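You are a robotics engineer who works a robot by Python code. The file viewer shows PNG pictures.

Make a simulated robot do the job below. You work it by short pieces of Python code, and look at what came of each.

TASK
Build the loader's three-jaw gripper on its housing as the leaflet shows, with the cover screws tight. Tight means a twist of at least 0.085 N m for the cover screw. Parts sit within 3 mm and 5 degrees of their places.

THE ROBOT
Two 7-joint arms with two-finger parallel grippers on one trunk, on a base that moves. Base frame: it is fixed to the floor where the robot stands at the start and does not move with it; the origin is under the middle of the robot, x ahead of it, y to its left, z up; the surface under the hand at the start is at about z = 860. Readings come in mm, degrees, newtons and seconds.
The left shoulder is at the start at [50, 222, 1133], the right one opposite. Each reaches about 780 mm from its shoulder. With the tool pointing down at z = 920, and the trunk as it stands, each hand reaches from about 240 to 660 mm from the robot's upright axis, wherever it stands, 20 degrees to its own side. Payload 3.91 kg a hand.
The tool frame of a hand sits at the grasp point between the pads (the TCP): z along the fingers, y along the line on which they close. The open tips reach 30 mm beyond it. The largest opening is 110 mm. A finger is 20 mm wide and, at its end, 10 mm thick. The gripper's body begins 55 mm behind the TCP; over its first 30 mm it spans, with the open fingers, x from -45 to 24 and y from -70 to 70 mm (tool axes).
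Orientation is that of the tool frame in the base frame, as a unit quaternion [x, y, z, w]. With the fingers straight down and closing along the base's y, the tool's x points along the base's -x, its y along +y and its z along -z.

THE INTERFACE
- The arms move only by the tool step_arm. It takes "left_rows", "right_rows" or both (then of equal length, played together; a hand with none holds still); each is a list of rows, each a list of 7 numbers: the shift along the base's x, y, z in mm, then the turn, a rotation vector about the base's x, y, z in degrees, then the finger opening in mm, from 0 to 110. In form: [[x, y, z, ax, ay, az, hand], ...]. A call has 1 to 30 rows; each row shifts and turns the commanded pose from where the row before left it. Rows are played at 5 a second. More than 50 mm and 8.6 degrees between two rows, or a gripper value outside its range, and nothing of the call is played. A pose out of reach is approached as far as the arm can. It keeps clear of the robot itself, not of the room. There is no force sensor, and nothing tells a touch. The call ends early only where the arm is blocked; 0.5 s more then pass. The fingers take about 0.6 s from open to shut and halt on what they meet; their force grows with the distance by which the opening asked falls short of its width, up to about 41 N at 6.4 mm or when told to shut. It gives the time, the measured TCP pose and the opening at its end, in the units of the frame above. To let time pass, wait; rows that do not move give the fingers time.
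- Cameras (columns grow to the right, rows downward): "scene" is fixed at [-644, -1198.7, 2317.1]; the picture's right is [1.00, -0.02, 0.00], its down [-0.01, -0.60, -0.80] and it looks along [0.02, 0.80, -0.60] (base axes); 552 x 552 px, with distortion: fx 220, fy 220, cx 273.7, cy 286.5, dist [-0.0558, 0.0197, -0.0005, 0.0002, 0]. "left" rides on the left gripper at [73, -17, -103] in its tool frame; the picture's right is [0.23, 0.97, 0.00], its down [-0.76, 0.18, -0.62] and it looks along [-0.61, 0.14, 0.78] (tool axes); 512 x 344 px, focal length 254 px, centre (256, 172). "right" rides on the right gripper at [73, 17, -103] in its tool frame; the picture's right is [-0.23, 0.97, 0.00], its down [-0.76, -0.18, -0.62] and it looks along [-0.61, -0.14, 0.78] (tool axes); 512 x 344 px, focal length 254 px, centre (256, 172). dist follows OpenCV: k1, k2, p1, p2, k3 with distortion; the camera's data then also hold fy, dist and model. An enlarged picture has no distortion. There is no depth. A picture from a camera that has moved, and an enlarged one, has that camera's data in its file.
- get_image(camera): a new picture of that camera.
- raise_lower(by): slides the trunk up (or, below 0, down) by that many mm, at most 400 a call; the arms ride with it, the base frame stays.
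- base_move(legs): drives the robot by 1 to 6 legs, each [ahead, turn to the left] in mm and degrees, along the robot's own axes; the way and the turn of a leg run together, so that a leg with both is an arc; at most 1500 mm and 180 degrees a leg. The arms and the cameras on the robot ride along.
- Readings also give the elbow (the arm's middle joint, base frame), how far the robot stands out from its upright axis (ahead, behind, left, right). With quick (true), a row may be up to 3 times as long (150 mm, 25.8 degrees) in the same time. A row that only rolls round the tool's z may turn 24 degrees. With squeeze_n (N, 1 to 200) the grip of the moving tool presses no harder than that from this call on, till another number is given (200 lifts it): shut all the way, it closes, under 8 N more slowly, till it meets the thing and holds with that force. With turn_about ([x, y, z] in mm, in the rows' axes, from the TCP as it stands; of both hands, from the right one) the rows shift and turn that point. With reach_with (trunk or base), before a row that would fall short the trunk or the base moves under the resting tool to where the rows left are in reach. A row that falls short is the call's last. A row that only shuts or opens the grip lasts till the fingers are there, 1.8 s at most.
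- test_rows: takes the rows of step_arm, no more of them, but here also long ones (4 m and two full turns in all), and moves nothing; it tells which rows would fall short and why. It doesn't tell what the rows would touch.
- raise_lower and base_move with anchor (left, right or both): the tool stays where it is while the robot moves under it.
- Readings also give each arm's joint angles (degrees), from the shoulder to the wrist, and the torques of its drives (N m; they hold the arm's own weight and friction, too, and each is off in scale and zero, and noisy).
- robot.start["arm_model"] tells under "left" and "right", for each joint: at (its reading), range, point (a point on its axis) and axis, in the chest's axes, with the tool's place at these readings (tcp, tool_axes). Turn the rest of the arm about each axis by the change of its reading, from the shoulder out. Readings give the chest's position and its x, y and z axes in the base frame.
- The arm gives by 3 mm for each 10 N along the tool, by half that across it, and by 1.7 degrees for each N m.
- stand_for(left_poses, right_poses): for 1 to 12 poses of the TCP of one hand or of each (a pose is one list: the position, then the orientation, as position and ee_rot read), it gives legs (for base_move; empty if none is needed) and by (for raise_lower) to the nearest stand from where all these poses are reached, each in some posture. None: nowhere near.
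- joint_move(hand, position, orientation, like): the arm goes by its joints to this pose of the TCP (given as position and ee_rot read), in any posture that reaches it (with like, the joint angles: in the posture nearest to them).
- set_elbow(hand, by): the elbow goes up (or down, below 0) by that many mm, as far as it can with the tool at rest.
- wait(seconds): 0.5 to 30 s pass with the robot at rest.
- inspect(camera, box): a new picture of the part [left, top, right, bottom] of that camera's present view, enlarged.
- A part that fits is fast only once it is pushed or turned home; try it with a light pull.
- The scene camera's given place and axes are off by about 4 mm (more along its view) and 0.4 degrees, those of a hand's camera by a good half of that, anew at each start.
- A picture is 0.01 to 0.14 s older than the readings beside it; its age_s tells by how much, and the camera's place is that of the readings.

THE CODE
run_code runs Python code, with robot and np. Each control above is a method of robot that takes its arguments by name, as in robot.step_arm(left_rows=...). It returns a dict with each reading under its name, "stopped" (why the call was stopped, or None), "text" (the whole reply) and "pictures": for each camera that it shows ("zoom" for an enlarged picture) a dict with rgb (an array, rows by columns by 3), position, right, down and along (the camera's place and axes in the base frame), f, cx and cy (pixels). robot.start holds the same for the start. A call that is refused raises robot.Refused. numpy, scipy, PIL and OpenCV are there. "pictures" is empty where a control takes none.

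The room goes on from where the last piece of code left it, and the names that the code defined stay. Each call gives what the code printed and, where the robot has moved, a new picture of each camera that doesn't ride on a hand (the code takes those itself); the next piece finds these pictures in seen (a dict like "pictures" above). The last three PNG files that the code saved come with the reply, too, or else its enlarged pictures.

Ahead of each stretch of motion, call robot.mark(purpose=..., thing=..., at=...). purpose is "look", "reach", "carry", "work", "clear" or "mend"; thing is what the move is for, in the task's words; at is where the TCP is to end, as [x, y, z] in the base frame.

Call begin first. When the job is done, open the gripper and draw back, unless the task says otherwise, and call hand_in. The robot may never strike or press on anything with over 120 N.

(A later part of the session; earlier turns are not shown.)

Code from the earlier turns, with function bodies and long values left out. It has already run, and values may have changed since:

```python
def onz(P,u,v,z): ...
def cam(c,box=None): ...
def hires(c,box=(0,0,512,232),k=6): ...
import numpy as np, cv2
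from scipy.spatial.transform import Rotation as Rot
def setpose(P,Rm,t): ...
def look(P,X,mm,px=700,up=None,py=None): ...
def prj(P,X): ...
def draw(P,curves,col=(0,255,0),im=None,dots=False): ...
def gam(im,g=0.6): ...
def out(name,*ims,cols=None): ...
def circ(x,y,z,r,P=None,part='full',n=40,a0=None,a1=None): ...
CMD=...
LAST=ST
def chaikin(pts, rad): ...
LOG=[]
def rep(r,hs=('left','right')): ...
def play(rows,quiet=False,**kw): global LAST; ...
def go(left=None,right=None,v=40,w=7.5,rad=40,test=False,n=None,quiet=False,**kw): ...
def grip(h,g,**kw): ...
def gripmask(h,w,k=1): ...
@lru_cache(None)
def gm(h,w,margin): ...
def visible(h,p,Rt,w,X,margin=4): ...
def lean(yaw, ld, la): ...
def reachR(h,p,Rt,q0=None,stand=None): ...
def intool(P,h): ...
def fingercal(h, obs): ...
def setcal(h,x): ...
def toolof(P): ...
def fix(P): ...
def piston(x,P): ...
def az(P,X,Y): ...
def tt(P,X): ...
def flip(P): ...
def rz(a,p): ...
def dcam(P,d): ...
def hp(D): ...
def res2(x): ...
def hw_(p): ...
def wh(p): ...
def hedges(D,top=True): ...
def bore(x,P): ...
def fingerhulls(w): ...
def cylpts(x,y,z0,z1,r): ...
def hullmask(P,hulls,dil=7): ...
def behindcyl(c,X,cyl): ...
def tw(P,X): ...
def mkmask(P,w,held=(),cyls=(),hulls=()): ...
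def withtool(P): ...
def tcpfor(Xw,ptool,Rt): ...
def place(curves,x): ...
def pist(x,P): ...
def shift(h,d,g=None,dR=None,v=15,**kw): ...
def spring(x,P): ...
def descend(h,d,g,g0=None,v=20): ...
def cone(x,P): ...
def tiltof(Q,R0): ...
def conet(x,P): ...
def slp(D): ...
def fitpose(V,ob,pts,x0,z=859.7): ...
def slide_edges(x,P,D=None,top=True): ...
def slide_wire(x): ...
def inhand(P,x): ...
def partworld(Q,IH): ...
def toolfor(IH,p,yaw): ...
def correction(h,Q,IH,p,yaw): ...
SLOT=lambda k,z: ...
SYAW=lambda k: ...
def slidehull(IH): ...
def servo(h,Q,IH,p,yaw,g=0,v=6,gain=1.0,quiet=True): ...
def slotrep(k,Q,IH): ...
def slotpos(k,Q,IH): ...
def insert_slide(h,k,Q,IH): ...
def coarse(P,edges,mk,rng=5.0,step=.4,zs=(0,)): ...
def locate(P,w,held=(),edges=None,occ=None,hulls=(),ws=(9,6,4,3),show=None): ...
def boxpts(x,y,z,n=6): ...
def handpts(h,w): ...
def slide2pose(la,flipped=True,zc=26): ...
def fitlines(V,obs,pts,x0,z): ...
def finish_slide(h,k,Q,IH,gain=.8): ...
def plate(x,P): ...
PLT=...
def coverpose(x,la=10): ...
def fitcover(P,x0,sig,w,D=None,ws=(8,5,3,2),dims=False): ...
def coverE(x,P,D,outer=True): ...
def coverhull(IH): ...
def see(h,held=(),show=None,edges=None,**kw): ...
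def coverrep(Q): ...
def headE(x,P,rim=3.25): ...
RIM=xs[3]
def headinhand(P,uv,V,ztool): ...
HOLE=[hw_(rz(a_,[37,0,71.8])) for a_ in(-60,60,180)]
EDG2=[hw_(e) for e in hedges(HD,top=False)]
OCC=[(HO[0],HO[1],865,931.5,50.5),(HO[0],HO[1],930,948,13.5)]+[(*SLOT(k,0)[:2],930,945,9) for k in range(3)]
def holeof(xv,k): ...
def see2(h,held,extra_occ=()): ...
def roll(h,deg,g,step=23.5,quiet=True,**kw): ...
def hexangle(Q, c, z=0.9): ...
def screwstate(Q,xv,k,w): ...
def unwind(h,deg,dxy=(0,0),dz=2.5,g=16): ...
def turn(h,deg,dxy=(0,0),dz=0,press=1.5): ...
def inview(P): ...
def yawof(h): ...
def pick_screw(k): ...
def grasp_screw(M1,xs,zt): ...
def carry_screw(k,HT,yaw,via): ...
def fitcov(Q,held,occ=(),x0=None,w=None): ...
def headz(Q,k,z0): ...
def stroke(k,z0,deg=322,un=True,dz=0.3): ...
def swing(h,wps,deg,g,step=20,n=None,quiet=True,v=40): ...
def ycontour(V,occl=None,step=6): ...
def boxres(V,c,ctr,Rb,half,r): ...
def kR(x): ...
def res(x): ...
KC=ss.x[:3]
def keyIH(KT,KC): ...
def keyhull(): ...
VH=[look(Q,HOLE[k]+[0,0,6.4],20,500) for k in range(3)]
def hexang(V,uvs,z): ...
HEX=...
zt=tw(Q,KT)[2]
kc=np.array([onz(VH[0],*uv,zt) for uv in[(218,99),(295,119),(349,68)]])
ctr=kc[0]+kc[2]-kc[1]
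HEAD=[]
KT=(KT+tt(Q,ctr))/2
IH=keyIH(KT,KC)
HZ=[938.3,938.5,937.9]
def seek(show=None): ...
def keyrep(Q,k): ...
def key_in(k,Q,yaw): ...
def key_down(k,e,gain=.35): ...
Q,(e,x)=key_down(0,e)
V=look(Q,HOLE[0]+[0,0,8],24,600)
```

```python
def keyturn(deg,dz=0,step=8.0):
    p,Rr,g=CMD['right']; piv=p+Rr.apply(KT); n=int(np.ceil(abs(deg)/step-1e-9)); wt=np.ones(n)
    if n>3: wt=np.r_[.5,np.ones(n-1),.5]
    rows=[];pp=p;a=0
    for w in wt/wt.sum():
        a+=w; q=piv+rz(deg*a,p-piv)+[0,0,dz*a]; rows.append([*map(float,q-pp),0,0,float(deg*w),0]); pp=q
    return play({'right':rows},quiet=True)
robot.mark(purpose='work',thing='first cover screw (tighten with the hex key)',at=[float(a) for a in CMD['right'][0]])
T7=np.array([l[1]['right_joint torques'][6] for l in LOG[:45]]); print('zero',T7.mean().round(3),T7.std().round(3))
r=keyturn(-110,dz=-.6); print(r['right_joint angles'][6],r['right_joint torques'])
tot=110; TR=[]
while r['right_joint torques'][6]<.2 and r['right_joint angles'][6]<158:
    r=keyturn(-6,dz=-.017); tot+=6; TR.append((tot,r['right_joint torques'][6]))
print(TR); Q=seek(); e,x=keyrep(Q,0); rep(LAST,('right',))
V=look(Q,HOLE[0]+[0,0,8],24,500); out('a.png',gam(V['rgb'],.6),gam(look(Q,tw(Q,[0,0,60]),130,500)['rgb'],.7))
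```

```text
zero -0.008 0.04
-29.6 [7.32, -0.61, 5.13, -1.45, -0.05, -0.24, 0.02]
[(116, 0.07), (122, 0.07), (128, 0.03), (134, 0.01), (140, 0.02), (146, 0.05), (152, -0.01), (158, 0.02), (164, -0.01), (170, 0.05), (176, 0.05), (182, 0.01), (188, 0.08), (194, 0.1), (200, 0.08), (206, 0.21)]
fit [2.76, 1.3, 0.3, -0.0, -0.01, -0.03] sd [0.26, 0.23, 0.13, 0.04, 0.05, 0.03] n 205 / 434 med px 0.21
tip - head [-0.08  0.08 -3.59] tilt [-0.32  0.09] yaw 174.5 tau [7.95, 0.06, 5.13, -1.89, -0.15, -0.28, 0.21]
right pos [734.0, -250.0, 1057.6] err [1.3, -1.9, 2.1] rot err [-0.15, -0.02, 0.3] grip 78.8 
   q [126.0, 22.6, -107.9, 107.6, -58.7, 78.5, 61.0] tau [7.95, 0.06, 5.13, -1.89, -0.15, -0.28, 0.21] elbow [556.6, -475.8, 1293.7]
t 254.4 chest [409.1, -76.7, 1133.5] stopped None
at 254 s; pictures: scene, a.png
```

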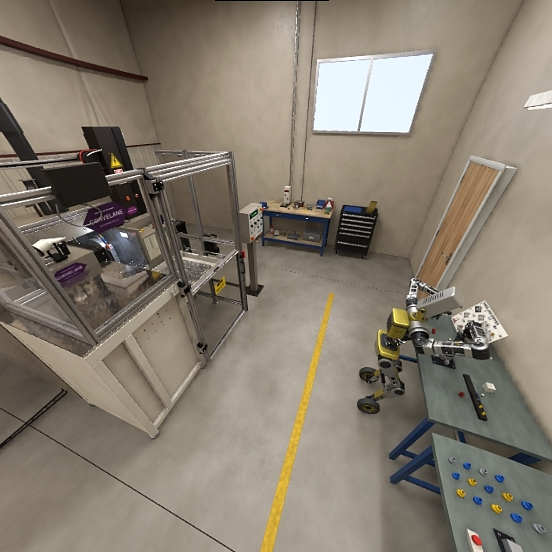

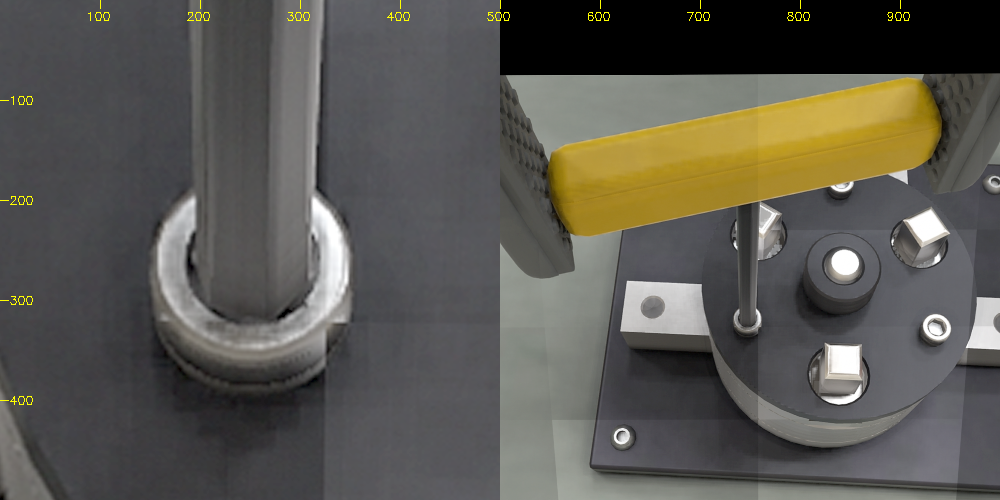

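```python
def hold(n=2):
    global LAST
    o=[]
    for i in range(n): LAST=robot.wait(seconds=.5); o.append(LAST['right_joint torques'][6])
    return o
print(hold(2))
r=keyturn(-3); print(r['right_joint torques'][6],r['right_joint angles'][6]); 
out('a.png',np.zeros((10,10,3),np.uint8))
```

```text
[0.12, 0.09]
0.19 63.6
at 256 s; pictures: scene, a.png
```

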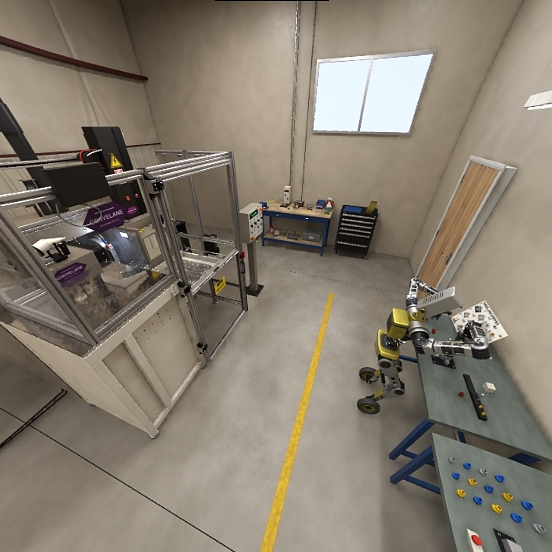

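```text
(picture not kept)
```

```python
for i in range(2):
    r=keyturn(-5); print(r['right_joint torques'][6],r['right_joint angles'][6])
    if r['right_joint torques'][6]>.32: break
print(hold(2))
```

```text
0.18 68.0
0.28 72.1
[0.21, 0.29]
at 258 s; pictures: scene
```

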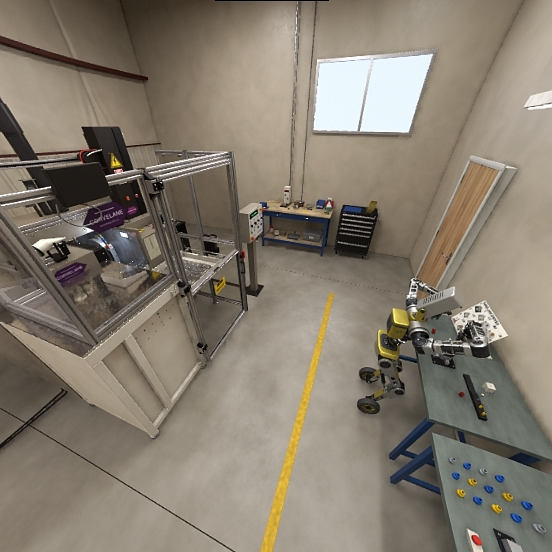

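```python
def key_to(k,yaw,deg_total,hover=12):
    keyturn(2.5,dz=1.5)
    p0,R0,_=CMD['right']; tip=p0+R0.apply(KT)
    play({'right':[[0,0,8,0,0,0,0],[0,0,16,0,0,0,0]]},quiet=True)
    off=KOFF; tp,Rt=toolfor(IH,np.r_[HOLE[k][:2],HZ[k]+22]-off,yaw); p1=CMD['right'][0].copy()
    Rm=Rot.from_euler('z',deg_total/2,degrees=True)*CMD['right'][1]
    wps=[((p1+tp)/2,Rm,0),(tp,Rt,0)]
    if abs(deg_total)>60: go(right=wps,w=19,rad=5,quick=True)
    else: go(right=wps,rad=5)
    return seek()
KOFF=np.array([.8,-.8,.8])
robot.mark(purpose='carry',thing='hex key (to the second cover screw)',at=[float(a) for a in HOLE[1]+[0,0,127]])
Q=key_to(1,53.3,252); e,x=keyrep(Q,1)
VH=look(Q,HOLE[1]+[0,0,9],24,600); out('a.png',draw(VH,[np.array([tw(Q,KT+[2.89*np.cos(a),2.89*np.sin(a),0]) for a in np.radians(np.arange(0,361,60))])],im=gam(VH['rgb'],.6),dots=True))
```

```text
right pos [754.0, -190.0, 1084.1] err [0.8, -0.3, 0.6] rot err [-0.13, -0.34, 0.09] grip 78.8 
   q [103.7, 11.5, -78.1, 97.6, -75.3, 102.5, -165.3] tau [9.55, 0.97, 7.87, -0.9, 0.06, 0.08, 0.02] elbow [629.3, -442.3, 1209.0]
t 263.1 chest [409.9, -75.9, 1133.2] stopped None
fit [0.44, -0.35, 0.84, -0.04, 0.03, 0.0] sd [0.22, 0.24, 0.22, 0.05, 0.05, 0.03] n 213 / 466 med px 0.25
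tip - head [1.030e+00 2.000e-02 2.251e+01] tilt [-0.16 -0.35] yaw 53.3 tau [9.55, 0.97, 7.87, -0.9, 0.06, 0.08, 0.02]
at 263 s; pictures: scene, a.png
```

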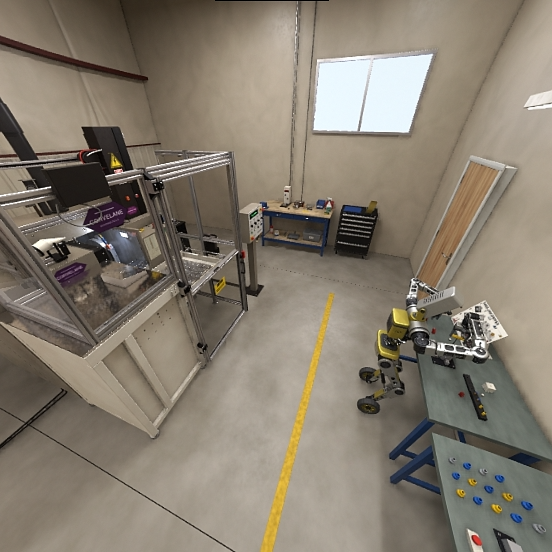

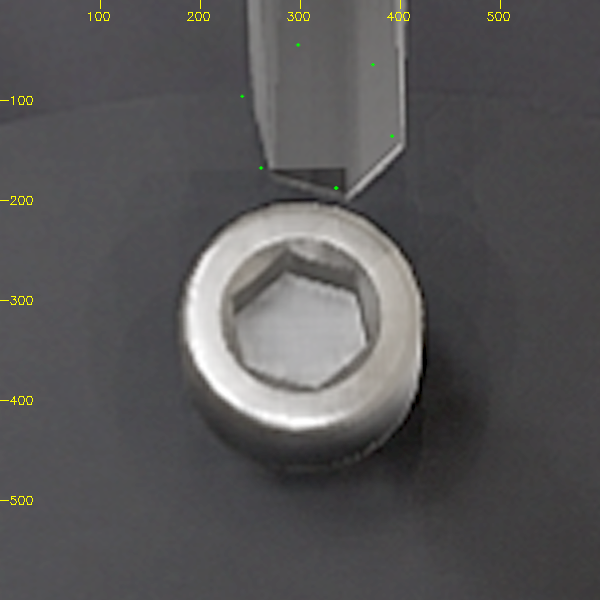

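```python
def retip(Q,V,uvs):
    global KT,IH
    zt=tw(Q,KT)[2]; kc=np.array([onz(V,*uv,zt) for uv in uvs]); KT=tt(Q,kc[0]+kc[2]-kc[1]); IH=keyIH(KT,KC); print('tip',KT,'key hex',hexang(V,uvs,zt))
retip(Q,VH,[(272,177),(348,198),(404,146)]); print('socket',hexang(VH,[(232,298),(288,250),(352,270)],937.8))
def key_in(k,Q,yaw):
    tp,Rt=correction('right',Q,IH,np.r_[HOLE[k][:2],HZ[k]+1.4],yaw); p0=CMD['right'][0].copy(); tp[:2]=p0[:2]+.8*(tp-p0)[:2]
    go(right=[(np.r_[tp[:2],p0[2]*.4+tp[2]*.6],Rt,0),(tp,Rt,0)],v=9,rad=3,quiet=True)
    Q=seek(); e,x=keyrep(Q,k)
    if np.linalg.norm(e[:2])>1.3: return Q,e
    Q,(e,x)=key_down(k,e,.45); return Q,e
Q,e=key_in(1,Q,53.5)
V=look(Q,HOLE[1]+[0,0,8],24,500); out('a.png',gam(V['rgb'],.6))
```

```text
tip [ -1.87860024   0.37302911 123.82503424] key hex 53.27620075354829
socket 51.16614420322658
fit [1.44, 0.58, 1.13, -0.01, -0.09, -0.02] sd [0.2, 0.22, 0.19, 0.05, 0.05, 0.03] n 201 / 466 med px 0.24
tip - head [ 0.23 -0.04  2.39] tilt [0.03 0.35] yaw 53.2 tau [8.53, 0.3, 7.14, -0.85, -0.19, -0.08, 0.09]
fit [2.11, -0.55, -0.35, -0.1, -0.13, 0.03] sd [0.19, 0.21, 0.18, 0.05, 0.05, 0.03] n 209 / 466 med px 0.25
tip - head [-0.33 -0.41 -0.76] tilt [0.05 0.34] yaw 53.2 tau [7.39, -0.33, 4.32, -0.97, -0.37, -0.22, 0.0]
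at 265 s; pictures: scene, a.png
```

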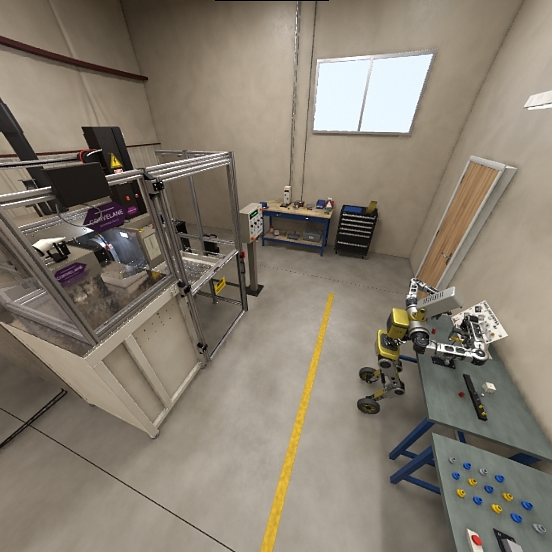

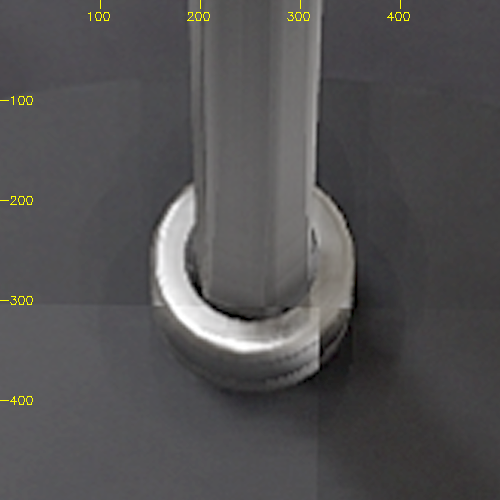

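```python
play({'right':[[.25,.3,.8,0,0,0,0]]},quiet=True); keyturn(-3,dz=-.8,step=1.5)
Q=seek(); e,x=keyrep(Q,1)
V=look(Q,HOLE[1]+[0,0,8],24,500); out('a.png',gam(V['rgb'],.6))
```

```text
fit [1.09, 0.75, 0.35, -0.01, -0.05, -0.06] sd [0.19, 0.21, 0.19, 0.05, 0.05, 0.03] n 202 / 466 med px 0.23
tip - head [-0.35 -0.38 -0.74] tilt [0.03 0.38] yaw 50.5 tau [7.91, 0.98, 5.12, -0.65, -0.12, -0.26, 0.07]
at 267 s; pictures: scene, a.png
```

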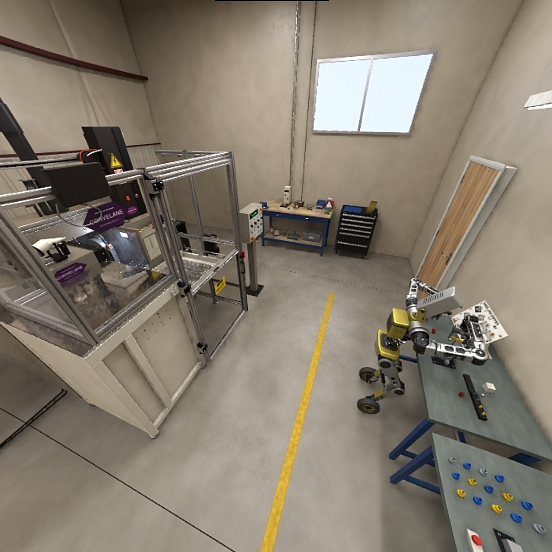

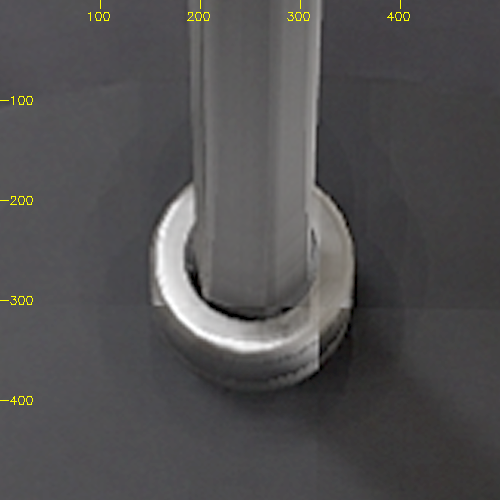

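```python
play({'right':[[0,0,2.0,0,0,0,0],[.15,.15,1.3,0,0,0,0]]},quiet=True)
Q=seek(); e,x=keyrep(Q,1)
Q,(e,x)=key_down(1,e,.6)
V=look(Q,HOLE[1]+[0,0,8],24,500); out('a.png',gam(V['rgb'],.6))
```

```text
fit [0.97, 0.85, 0.36, -0.02, -0.07, -0.09] sd [0.2, 0.21, 0.19, 0.05, 0.05, 0.03] n 203 / 466 med px 0.27
tip - head [-0.35 -0.37 -0.72] tilt [0.03 0.37] yaw 50.5 tau [9.36, 0.41, 6.9, -1.09, 0.07, 0.08, -0.02]
fit [0.97, 0.8, 0.34, -0.02, -0.07, -0.09] sd [0.2, 0.21, 0.19, 0.05, 0.05, 0.03] n 204 / 466 med px 0.26
tip - head [-0.35 -0.36 -0.75] tilt [0.02 0.47] yaw 50.4 tau [6.56, -0.31, 3.25, -0.92, -0.52, -0.32, 0.01]
at 268 s; pictures: scene, a.png
```

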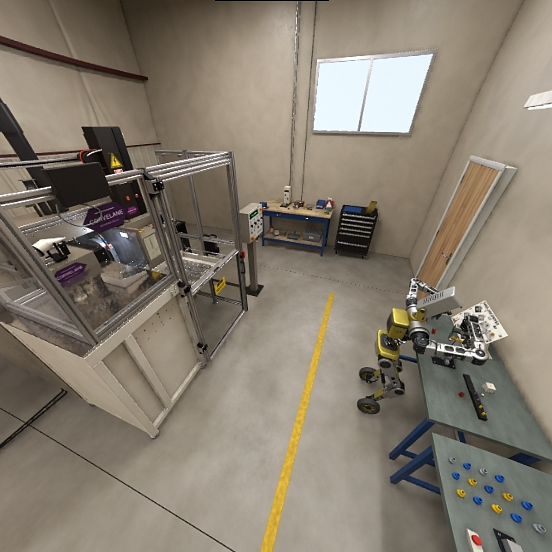

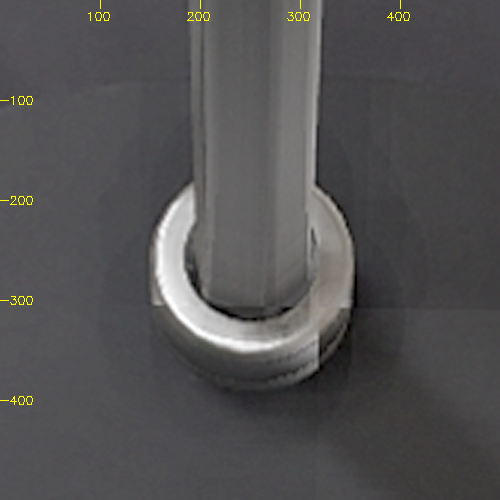

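```python
robot.mark(purpose='work',thing='second cover screw (tighten with the hex key)',at=[float(a) for a in CMD['right'][0]])
play({'right':[[-.3,-.3,1.0,0,0,0,0]]},quiet=True)
keyturn(-66,step=5); tot=69
Q=seek(); e,x=keyrep(Q,1)
V=look(Q,HOLE[1]+[0,0,8],24,500); out('a.png',gam(V['rgb'],.6))
```

```text
fit [0.14, -0.08, 1.98, -0.09, -0.02, 0.0] sd [0.2, 0.2, 0.14, 0.04, 0.04, 0.03] n 245 / 466 med px 0.42
tip - head [-0.36  0.14 -1.08] tilt [0.24 0.08] yaw -15.5 tau [7.27, -0.02, 4.82, -1.26, -0.27, -0.07, 0.02]
at 272 s; pictures: scene, a.png
```

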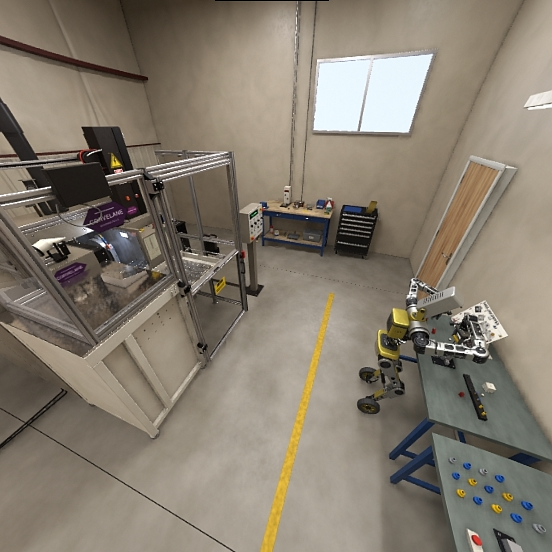

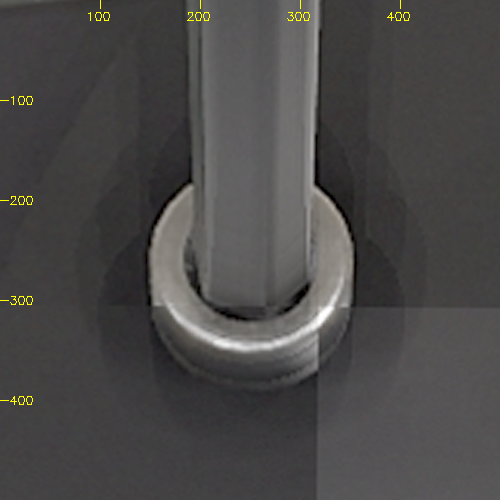

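```python
robot.mark(purpose='mend',thing='hex key (seat it in the second screw)',at=[float(a) for a in CMD['right'][0]])
shift('right',[0,0,22],g=0,v=12,quiet=True)
Q=seek(); e,x=keyrep(Q,1)
VH=look(Q,HOLE[1]+[0,0,12],20,900); im=gam(VH['rgb'],.6)
out('a.png',draw(VH,[np.array([tw(Q,KT+[2.89*np.cos(a),2.89*np.sin(a),0]) for a in np.radians(np.arange(0,361,60))]),circ(*HOLE[1][:2],938.3,3.3)],im=im,dots=True))
```

```text
fit [1.46, 0.9, 1.02, 0.03, -0.02, -0.01] sd [0.21, 0.19, 0.15, 0.04, 0.04, 0.03] n 263 / 466 med px 0.38
tip - head [ 0.82  0.98 17.7 ] tilt [ 0.15 -0.07] yaw -15.5 tau [9.49, 0.37, 7.6, -1.35, 0.04, 0.02, 0.06]
at 273 s; pictures: scene, a.png
```

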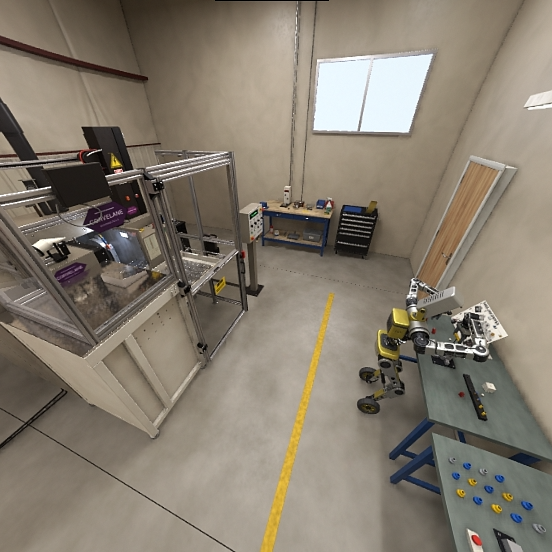

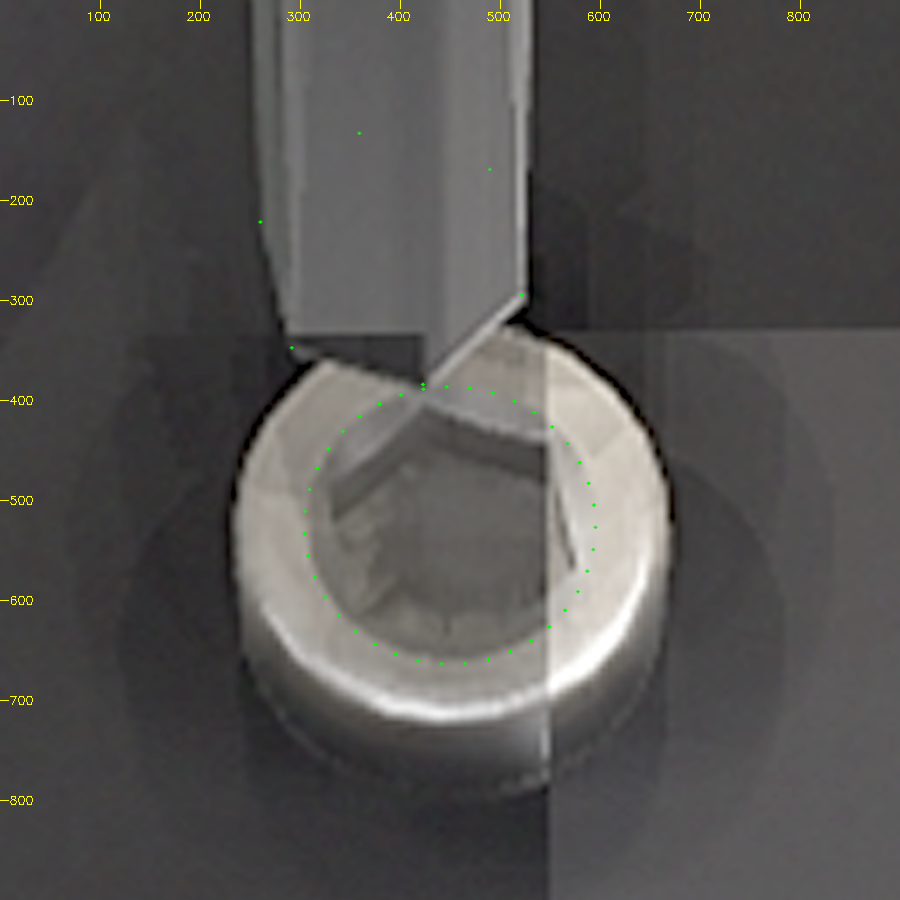

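```python
import inspect as _i
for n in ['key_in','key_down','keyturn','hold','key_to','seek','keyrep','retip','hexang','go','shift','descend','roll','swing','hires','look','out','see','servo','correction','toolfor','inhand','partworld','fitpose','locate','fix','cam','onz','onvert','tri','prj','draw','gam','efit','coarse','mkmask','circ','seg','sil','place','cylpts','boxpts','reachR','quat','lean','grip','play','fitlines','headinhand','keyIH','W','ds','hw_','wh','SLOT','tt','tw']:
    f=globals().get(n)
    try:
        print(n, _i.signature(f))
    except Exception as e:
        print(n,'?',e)
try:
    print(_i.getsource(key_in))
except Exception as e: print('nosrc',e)
print(CMD, KT, KC)
out('a',VH['rgb'])
```

```text
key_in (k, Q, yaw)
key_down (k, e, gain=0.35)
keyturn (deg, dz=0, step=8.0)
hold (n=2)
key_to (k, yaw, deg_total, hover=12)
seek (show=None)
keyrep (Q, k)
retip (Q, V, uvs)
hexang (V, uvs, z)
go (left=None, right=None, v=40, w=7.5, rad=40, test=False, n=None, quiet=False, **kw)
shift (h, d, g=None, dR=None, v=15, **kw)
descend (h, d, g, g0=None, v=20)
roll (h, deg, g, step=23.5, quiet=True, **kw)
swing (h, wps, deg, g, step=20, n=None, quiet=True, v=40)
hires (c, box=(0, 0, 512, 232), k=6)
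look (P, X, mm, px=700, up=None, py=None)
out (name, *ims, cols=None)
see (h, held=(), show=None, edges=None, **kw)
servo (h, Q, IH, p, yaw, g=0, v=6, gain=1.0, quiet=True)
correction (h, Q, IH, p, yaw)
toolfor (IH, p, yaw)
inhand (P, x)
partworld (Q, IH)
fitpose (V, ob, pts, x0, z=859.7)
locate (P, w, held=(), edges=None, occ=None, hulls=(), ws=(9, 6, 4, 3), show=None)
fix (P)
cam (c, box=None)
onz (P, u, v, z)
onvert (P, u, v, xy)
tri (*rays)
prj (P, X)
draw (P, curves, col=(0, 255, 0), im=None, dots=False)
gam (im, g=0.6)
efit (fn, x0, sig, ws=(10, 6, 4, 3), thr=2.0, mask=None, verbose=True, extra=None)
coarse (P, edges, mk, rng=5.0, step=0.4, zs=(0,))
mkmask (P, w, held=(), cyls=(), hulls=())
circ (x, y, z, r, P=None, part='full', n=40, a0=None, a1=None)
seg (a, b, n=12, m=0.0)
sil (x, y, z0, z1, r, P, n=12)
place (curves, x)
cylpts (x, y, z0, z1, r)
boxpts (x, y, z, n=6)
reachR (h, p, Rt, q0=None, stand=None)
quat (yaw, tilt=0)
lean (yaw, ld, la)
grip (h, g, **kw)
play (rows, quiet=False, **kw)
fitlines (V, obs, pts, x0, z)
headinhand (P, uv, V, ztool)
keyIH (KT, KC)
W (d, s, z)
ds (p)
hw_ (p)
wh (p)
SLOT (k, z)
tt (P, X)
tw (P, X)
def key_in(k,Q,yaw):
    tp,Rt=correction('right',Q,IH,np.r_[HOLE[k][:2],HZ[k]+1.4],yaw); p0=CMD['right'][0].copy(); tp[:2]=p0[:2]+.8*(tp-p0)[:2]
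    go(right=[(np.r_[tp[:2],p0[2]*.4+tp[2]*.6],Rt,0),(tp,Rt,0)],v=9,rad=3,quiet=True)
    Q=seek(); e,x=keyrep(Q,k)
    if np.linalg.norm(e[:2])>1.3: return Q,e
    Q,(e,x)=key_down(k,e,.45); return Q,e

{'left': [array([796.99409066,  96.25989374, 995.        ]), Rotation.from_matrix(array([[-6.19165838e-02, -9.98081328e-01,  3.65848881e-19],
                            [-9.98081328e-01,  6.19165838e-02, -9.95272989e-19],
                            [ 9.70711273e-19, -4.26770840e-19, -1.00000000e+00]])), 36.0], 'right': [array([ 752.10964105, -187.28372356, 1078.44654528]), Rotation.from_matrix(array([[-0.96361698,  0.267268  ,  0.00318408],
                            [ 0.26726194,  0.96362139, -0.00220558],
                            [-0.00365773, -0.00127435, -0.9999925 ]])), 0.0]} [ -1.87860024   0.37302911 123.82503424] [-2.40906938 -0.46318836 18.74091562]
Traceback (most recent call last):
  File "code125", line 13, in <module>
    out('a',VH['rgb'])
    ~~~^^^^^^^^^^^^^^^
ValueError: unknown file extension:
at 273 s; pictures: none, as the robot has not moved
```

```python
print(hexang(VH,[(291,349),(423,388),(522,296)],tw(Q,KT)[2]), hexang(VH,[(329,487),(425,402),(548,440),(577,572)],937.6))
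print([onz(VH,*uv,937.6).round(2) for uv in [(329,487),(425,402),(548,440),(577,572)]], HOLE[1])
print([onz(VH,*uv,tw(Q,KT)[2]).round(2) for uv in [(291,349),(423,388),(522,296)]], tw(Q,KT))
keyrep(Q,1)
out('a.png',VH['rgb'])
```

```text
44.5481538870998 43.201549041406935
[array([ 758.3, -187.1,  937.6]), array([ 759.03, -190.  ,  937.6 ]), array([ 756.87, -192.01,  937.6 ]), array([ 753.79, -191.05,  937.6 ])] [ 755.98061126 -188.96428741  931.8       ]
[array([ 756.05, -185.16,  956.2 ]), array([ 753.94, -187.18,  956.2 ]), array([ 754.72, -190.01,  956.2 ])] [ 756.79770398 -187.98729081  956.20433124]
tip - head [ 0.82  0.98 17.7 ] tilt [ 0.15 -0.07] yaw -15.5 tau [9.49, 0.37, 7.6, -1.35, 0.04, 0.02, 0.06]
at 273 s; pictures: a.png
```

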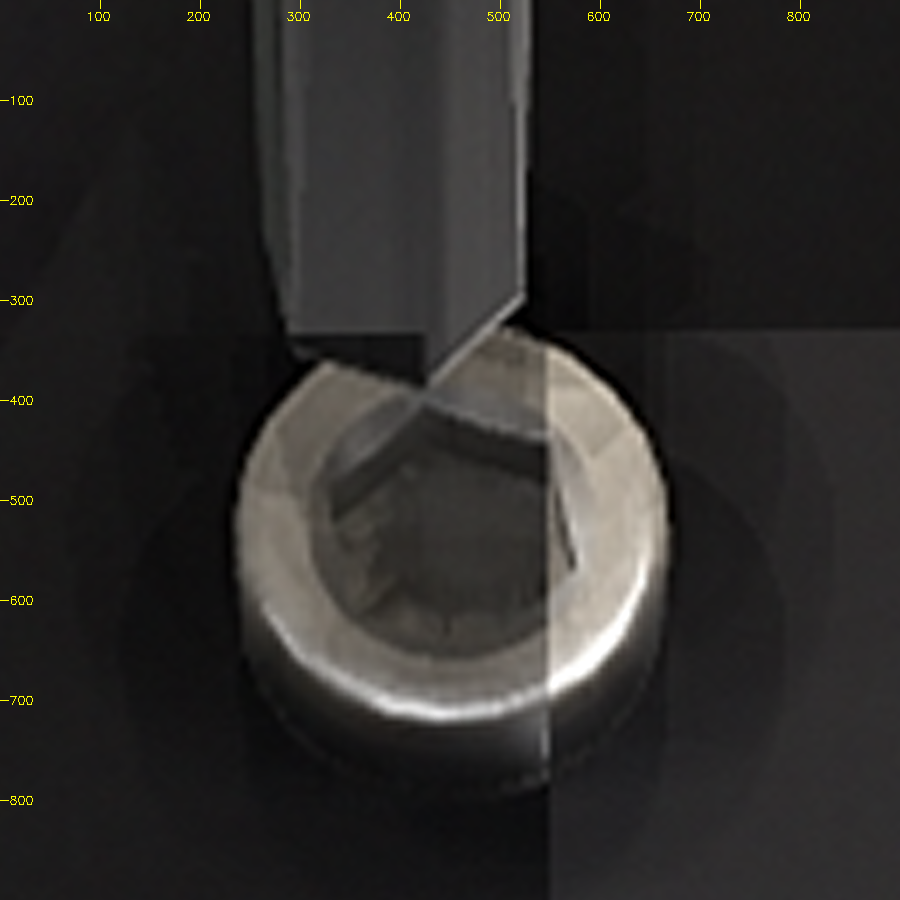

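```python
robot.mark(purpose='work',thing='cover screw 2, with the hex key',at=[753.5,-188.5,1058])
k=1; yaw=-16.8
tp,Rt=correction('right',Q,IH,np.r_[HOLE[k][:2],HZ[k]+1.2],yaw); p0=CMD['right'][0].copy(); tp[:2]=p0[:2]+.8*(tp-p0)[:2]
go(right=[(np.r_[tp[:2],p0[2]*.4+tp[2]*.6],Rt,0),(tp,Rt,0)],v=9,rad=3,quiet=True)
Q=seek(); e,x=keyrep(Q,k)
VH=look(Q,np.r_[HOLE[k][:2],HZ[k]+2],20,900)
print(type(VH), Q['d'].round(2))
out('a.png',VH['rgb'])
```

```text
fit [1.09, 0.91, 0.57, -0.01, -0.07, -0.09] sd [0.2, 0.19, 0.14, 0.04, 0.04, 0.03] n 246 / 466 med px 0.40
tip - head [-0.42 -0.36  1.91] tilt [ 0.29 -0.12] yaw -17.0 tau [9.04, 0.78, 8.07, -1.24, -0.02, 0.14, -0.06]
<class 'dict'> [ 1.09  0.91  0.57 -0.01 -0.07 -0.09]
at 273 s; pictures: scene, a.png
```

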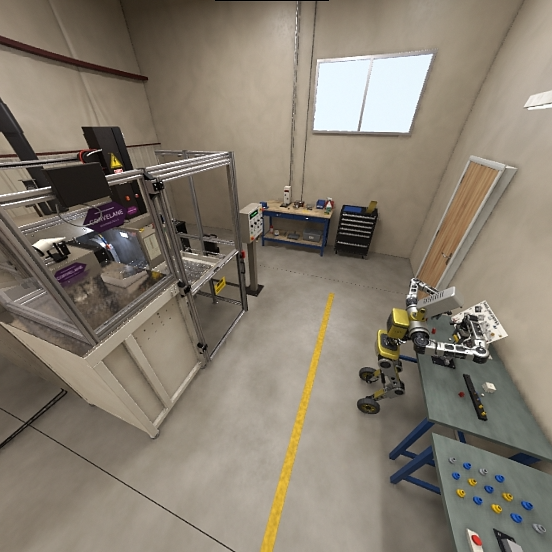

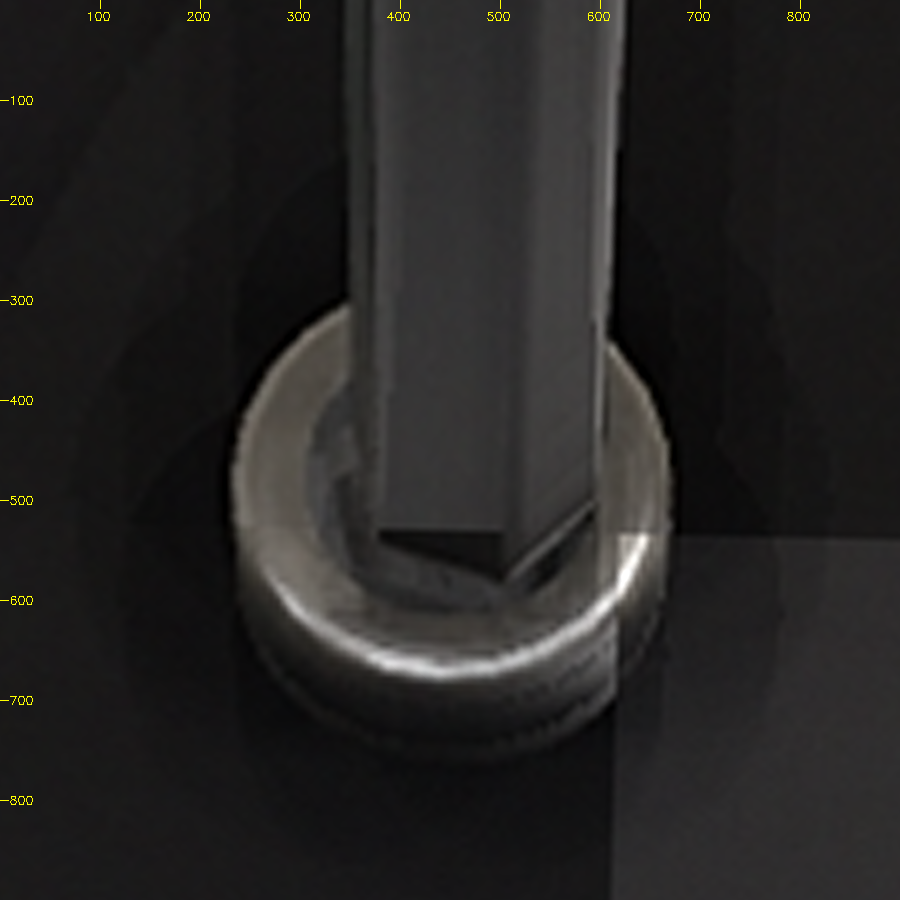

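```python
Q,(e,x)=key_down(1,e,.65)
VH=look(Q,np.r_[HOLE[1][:2],HZ[1]+2],20,900)
out('a.png',VH['rgb'])
```

```text
fit [0.39, 0.73, 0.31, -0.1, 0.07, -0.04] sd [0.2, 0.19, 0.14, 0.04, 0.04, 0.03] n 245 / 466 med px 0.45
tip - head [-0.38  0.1  -1.09] tilt [ 0.24 -0.23] yaw -17.0 tau [6.56, -0.3, 3.85, -0.87, -0.15, 0.0, 0.06]
at 274 s; pictures: scene, a.png
```

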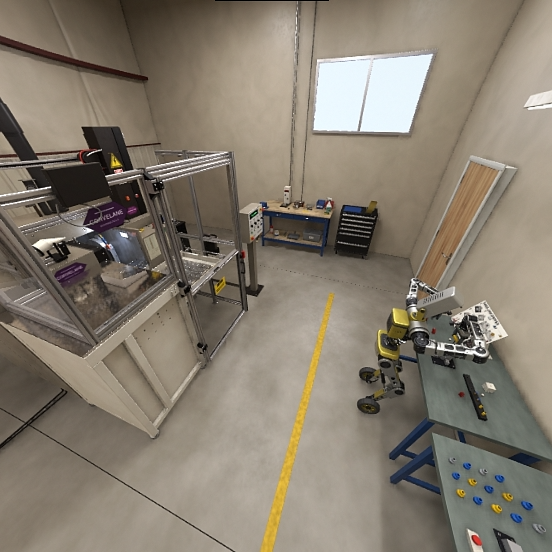

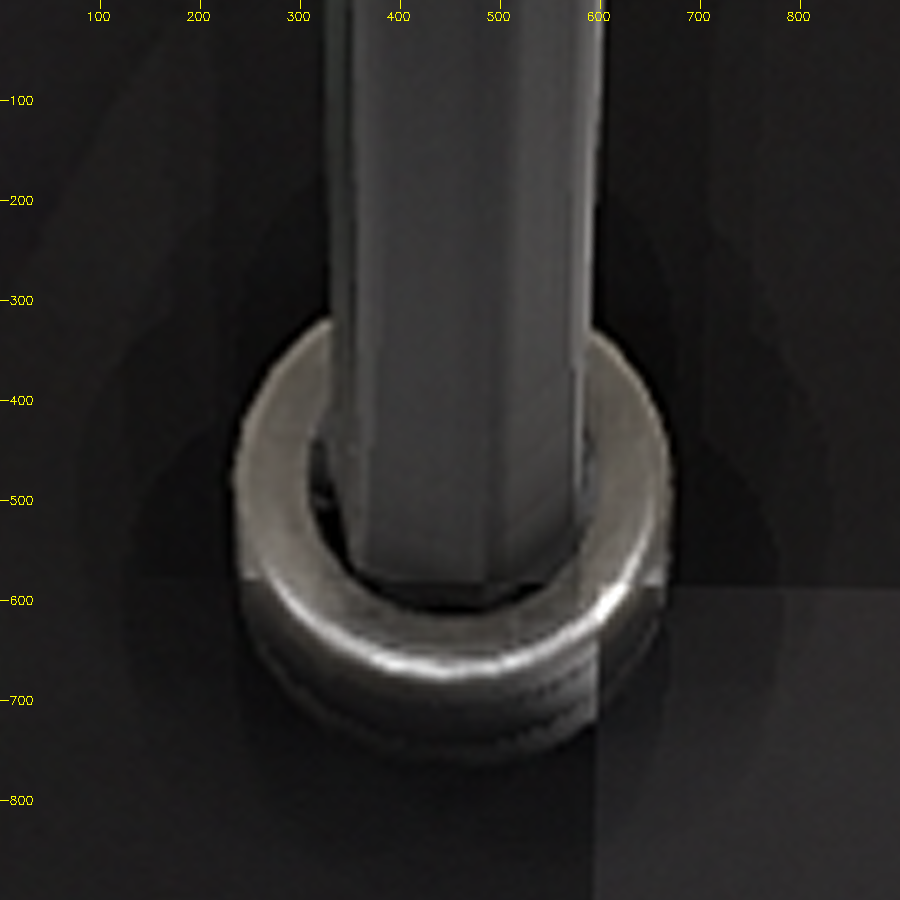

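```python
c=prj(Q['raw'],np.r_[HOLE[1][:2],HZ[1]]); P0=Q['raw']; u=(c[0]-P0['cx'])/6+256; v=(c[1]-P0['cy'])/6+172
Z=cam('right',[u-15,v-10,u+15,v+10]); print(Z['rgb'].shape,Z['f'])
Zf=setpose(Z,np.c_[Q['right'],Q['down'],Q['along']] if False else None,None) if False else None
Z2=dict(Z); Z2.update({k:Q[k] for k in ('position','right','down','along','tp','tR')})
V=look(Z2,np.r_[HOLE[1][:2],HZ[1]],12,900)
tipw=tw(Q,KT)
hx=lambda c,r,a0:np.array([[c[0]+r*np.cos(np.radians(a0+60*i)),c[1]+r*np.sin(np.radians(a0+60*i)),c[2]] for i in range(7)])
im=draw(V,[hx(tipw,2.9,43.0)],im=gam(V['rgb'],.5))
im=draw(V,[circ(HOLE[1][0]+.05,HOLE[1][1]-.05,HZ[1],3.2)],col=(255,0,0),im=im)
out('a.png',gam(V['rgb'],.5),im,cols=2)
```

```text
(344, 512, 3) 4061.2
at 274 s; pictures: a.png
```

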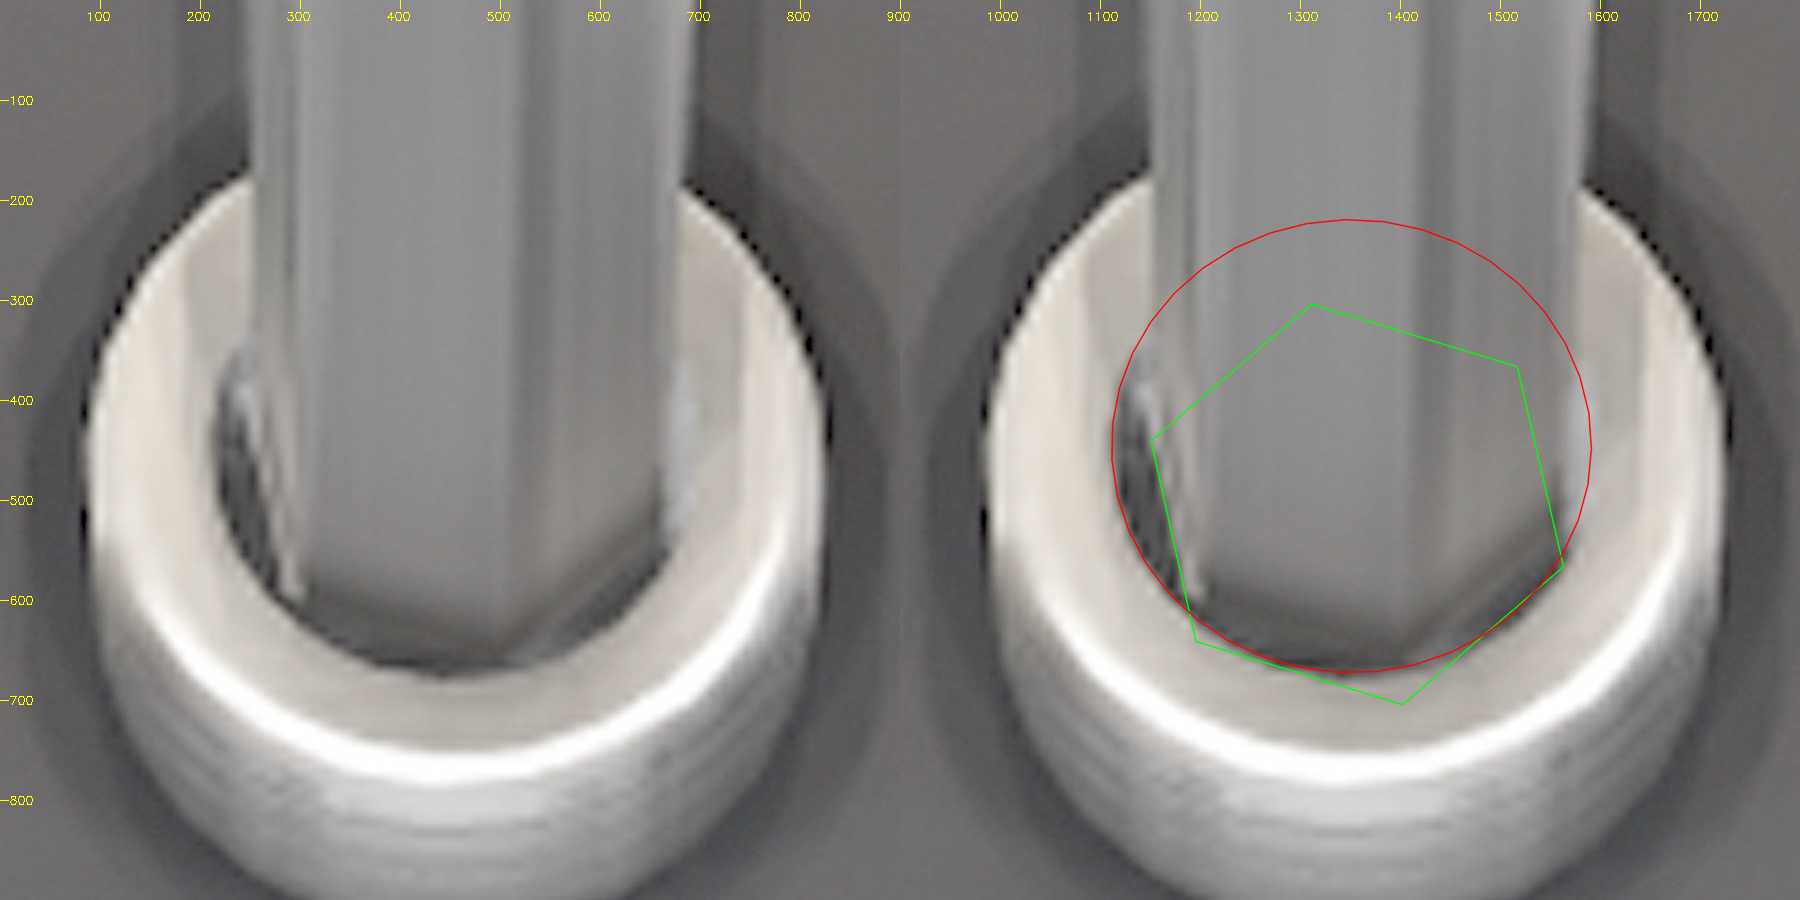

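```python
def wiggle(seq):
    # seq: absolute (dx,dy,dz,deg) about the key's shaft from the present command
    p,Rr,g=CMD['right']; piv=p+Rr.apply(KT); rows=[];pp=p;aa=0
    for dx,dy,dz,a in seq:
        q=piv+rz(a,p-piv)+[dx,dy,dz]; rows.append([*map(float,q-pp),0,0,float(a-aa),0]); pp=q;aa=a
    return play({'right':rows},quiet=True)
wiggle([(.5,0,1.4,0),(1.1,0,1.4,2.5),(.4,.6,1.4,5),(-.2,0,1.4,1),(.4,-.7,1.4,-3),(.4,-.1,1.0,-6)])
Q=seek(); e,x=keyrep(Q,1)
def keyzoom(Q,k,mm=12):
    P0=Q['raw']; c=prj(P0,np.r_[HOLE[k][:2],HZ[k]]); u=(c[0]-P0['cx'])/6+256; v=(c[1]-P0['cy'])/6+172
    Z=cam('right',[u-21,v-14,u+21,v+14]); Z.update({k_:Q[k_] for k_ in ('position','right','down','along','tp','tR')})
    return look(Z,np.r_[HOLE[k][:2],HZ[k]],mm,700)
V=keyzoom(Q,1); out('a.png',gam(V['rgb'],.6))
```

```text
fit [1.25, -0.48, -1.25, 0.0, 0.04, -0.02] sd [0.21, 0.19, 0.14, 0.04, 0.04, 0.03] n 252 / 466 med px 0.42
tip - head [-0.34  0.16 -1.13] tilt [0.02 0.15] yaw -22.8 tau [7.82, 0.2, 4.91, -1.07, -0.12, 0.13, 0.07]
at 276 s; pictures: scene, a.png
```

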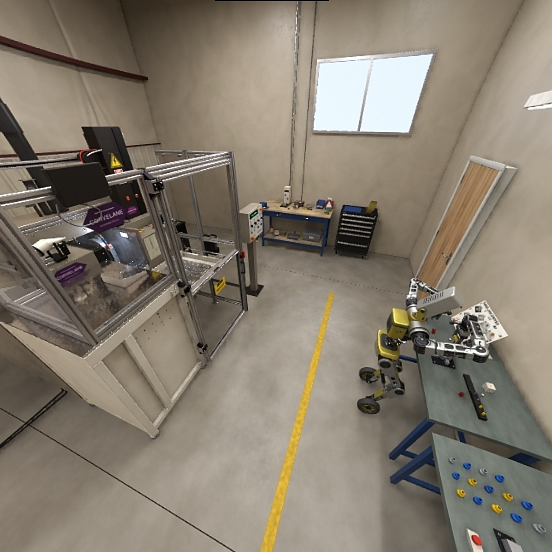

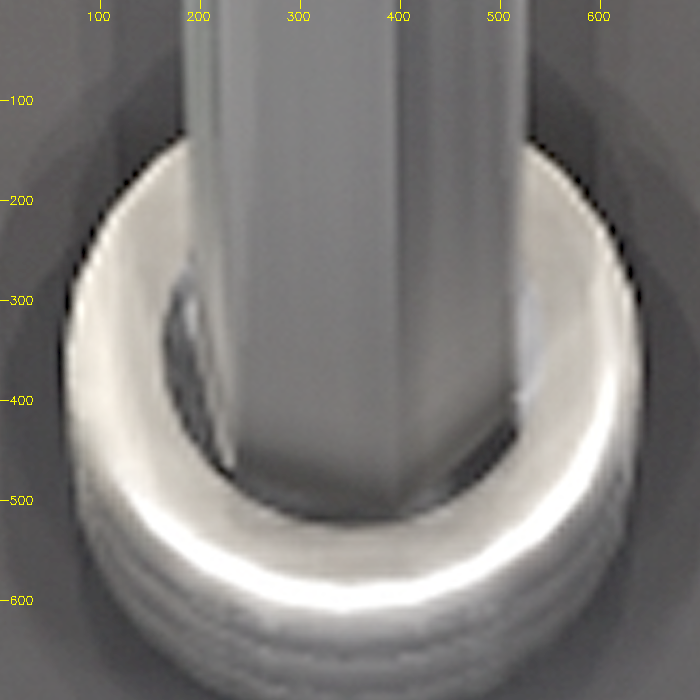

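```python
print([j['range'] for j in robot.start['arm_model']['right']['joints']] if 'joints' in robot.start['arm_model']['right'] else robot.start['arm_model']['right'])
print(LAST['right_joint angles'])
keyturn(-112,dz=-.3)
Q=seek(); e,x=keyrep(Q,1); print(LAST['right_joint angles'])
V=keyzoom(Q,1); out('a.png',gam(V['rgb'],.6))
```

```text
{'at': [100.75, 58.65, -74.27, 90.27, -83.71, 114.77, -146.17], 'range': [[-66.0, 170.0], [-23.0, 147.0], [-147.0, 147.0], [2.0, 144.0], [-164.0, 164.0], [-115.0, 115.0], [-172.0, 172.0]], 'point': [[50.0, -157.8, 0.0], [50.0, -222.2, 0.0], [95.6, -298.5, 8.7], [217.2, -466.4, 37.3], [297.1, -436.9, 77.9], [444.8, -338.0, 160.0], [444.9, -338.0, 105.0]], 'axis': [[0.0, -1.0, 0.0], [0.1866, 0.0, -0.9824], [0.5111, -0.854, 0.0971], [-0.4071, -0.1411, 0.9024], [0.7545, 0.5048, 0.4193], [-0.5562, 0.831, 0.0004], [0.0001, 0.0005, -1.0]], 'slides': [False, False, False, False, False, False, False], 'tcp': [444.9, -337.9, -30.0], 'tool_axes': [[-1.0, 0.0006, -0.0001], [0.0006, 1.0, 0.0005], [0.0001, 0.0005, -1.0]]}
[106.6, 12.1, -85.7, 98.7, -72.7, 95.5, -90.3]
fit [1.48, 0.66, 0.37, -0.02, -0.03, 0.04] sd [0.46, 0.46, 0.5, 0.09, 0.11, 0.05] n 105 / 408 med px 0.25
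tip - head [ 0.42  0.25 -1.31] tilt [-0.23 -0.21] yaw -134.5 tau [7.19, 0.19, 4.99, -1.91, 0.03, -0.23, 0.17]
[115.9, 11.7, -96.0, 97.8, -64.7, 86.5, 17.3]
at 279 s; pictures: scene, a.png
```

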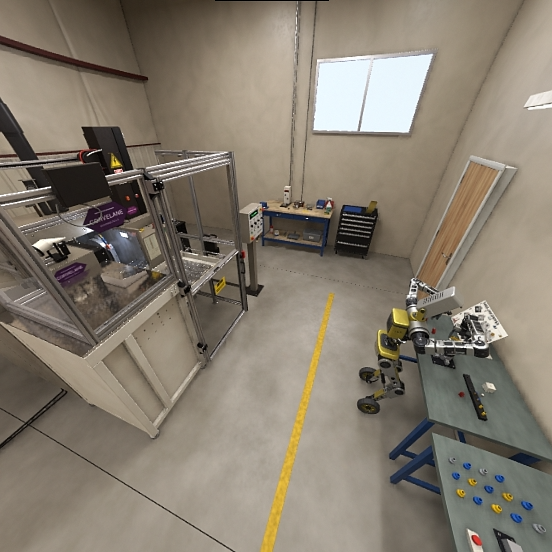

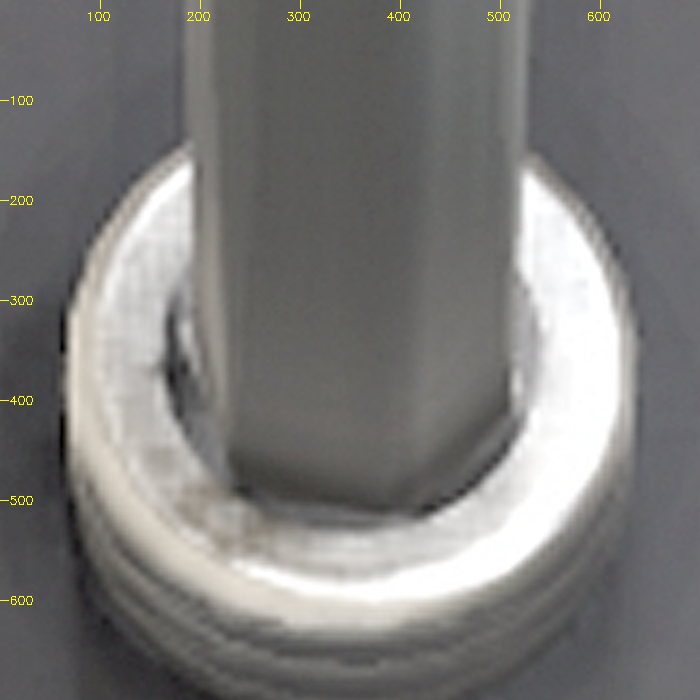

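```python
o=hold(4); print(o,np.mean(o))
Q=seek(); e,x=keyrep(Q,1)
V=keyzoom(Q,1,16); out('a.png',V['rgb'])
```

```text
[0.25, 0.14, 0.13, 0.12] 0.16
fit [1.79, 1.85, -0.35, -0.07, 0.06, -0.02] sd [0.44, 0.43, 0.44, 0.09, 0.1, 0.05] n 121 / 434 med px 0.40
tip - head [ 0.29  0.29 -1.28] tilt [-0.29 -0.2 ] yaw -134.6 tau [7.19, 0.26, 5.16, -1.6, -0.08, -0.25, 0.12]
at 281 s; pictures: scene, a.png
```

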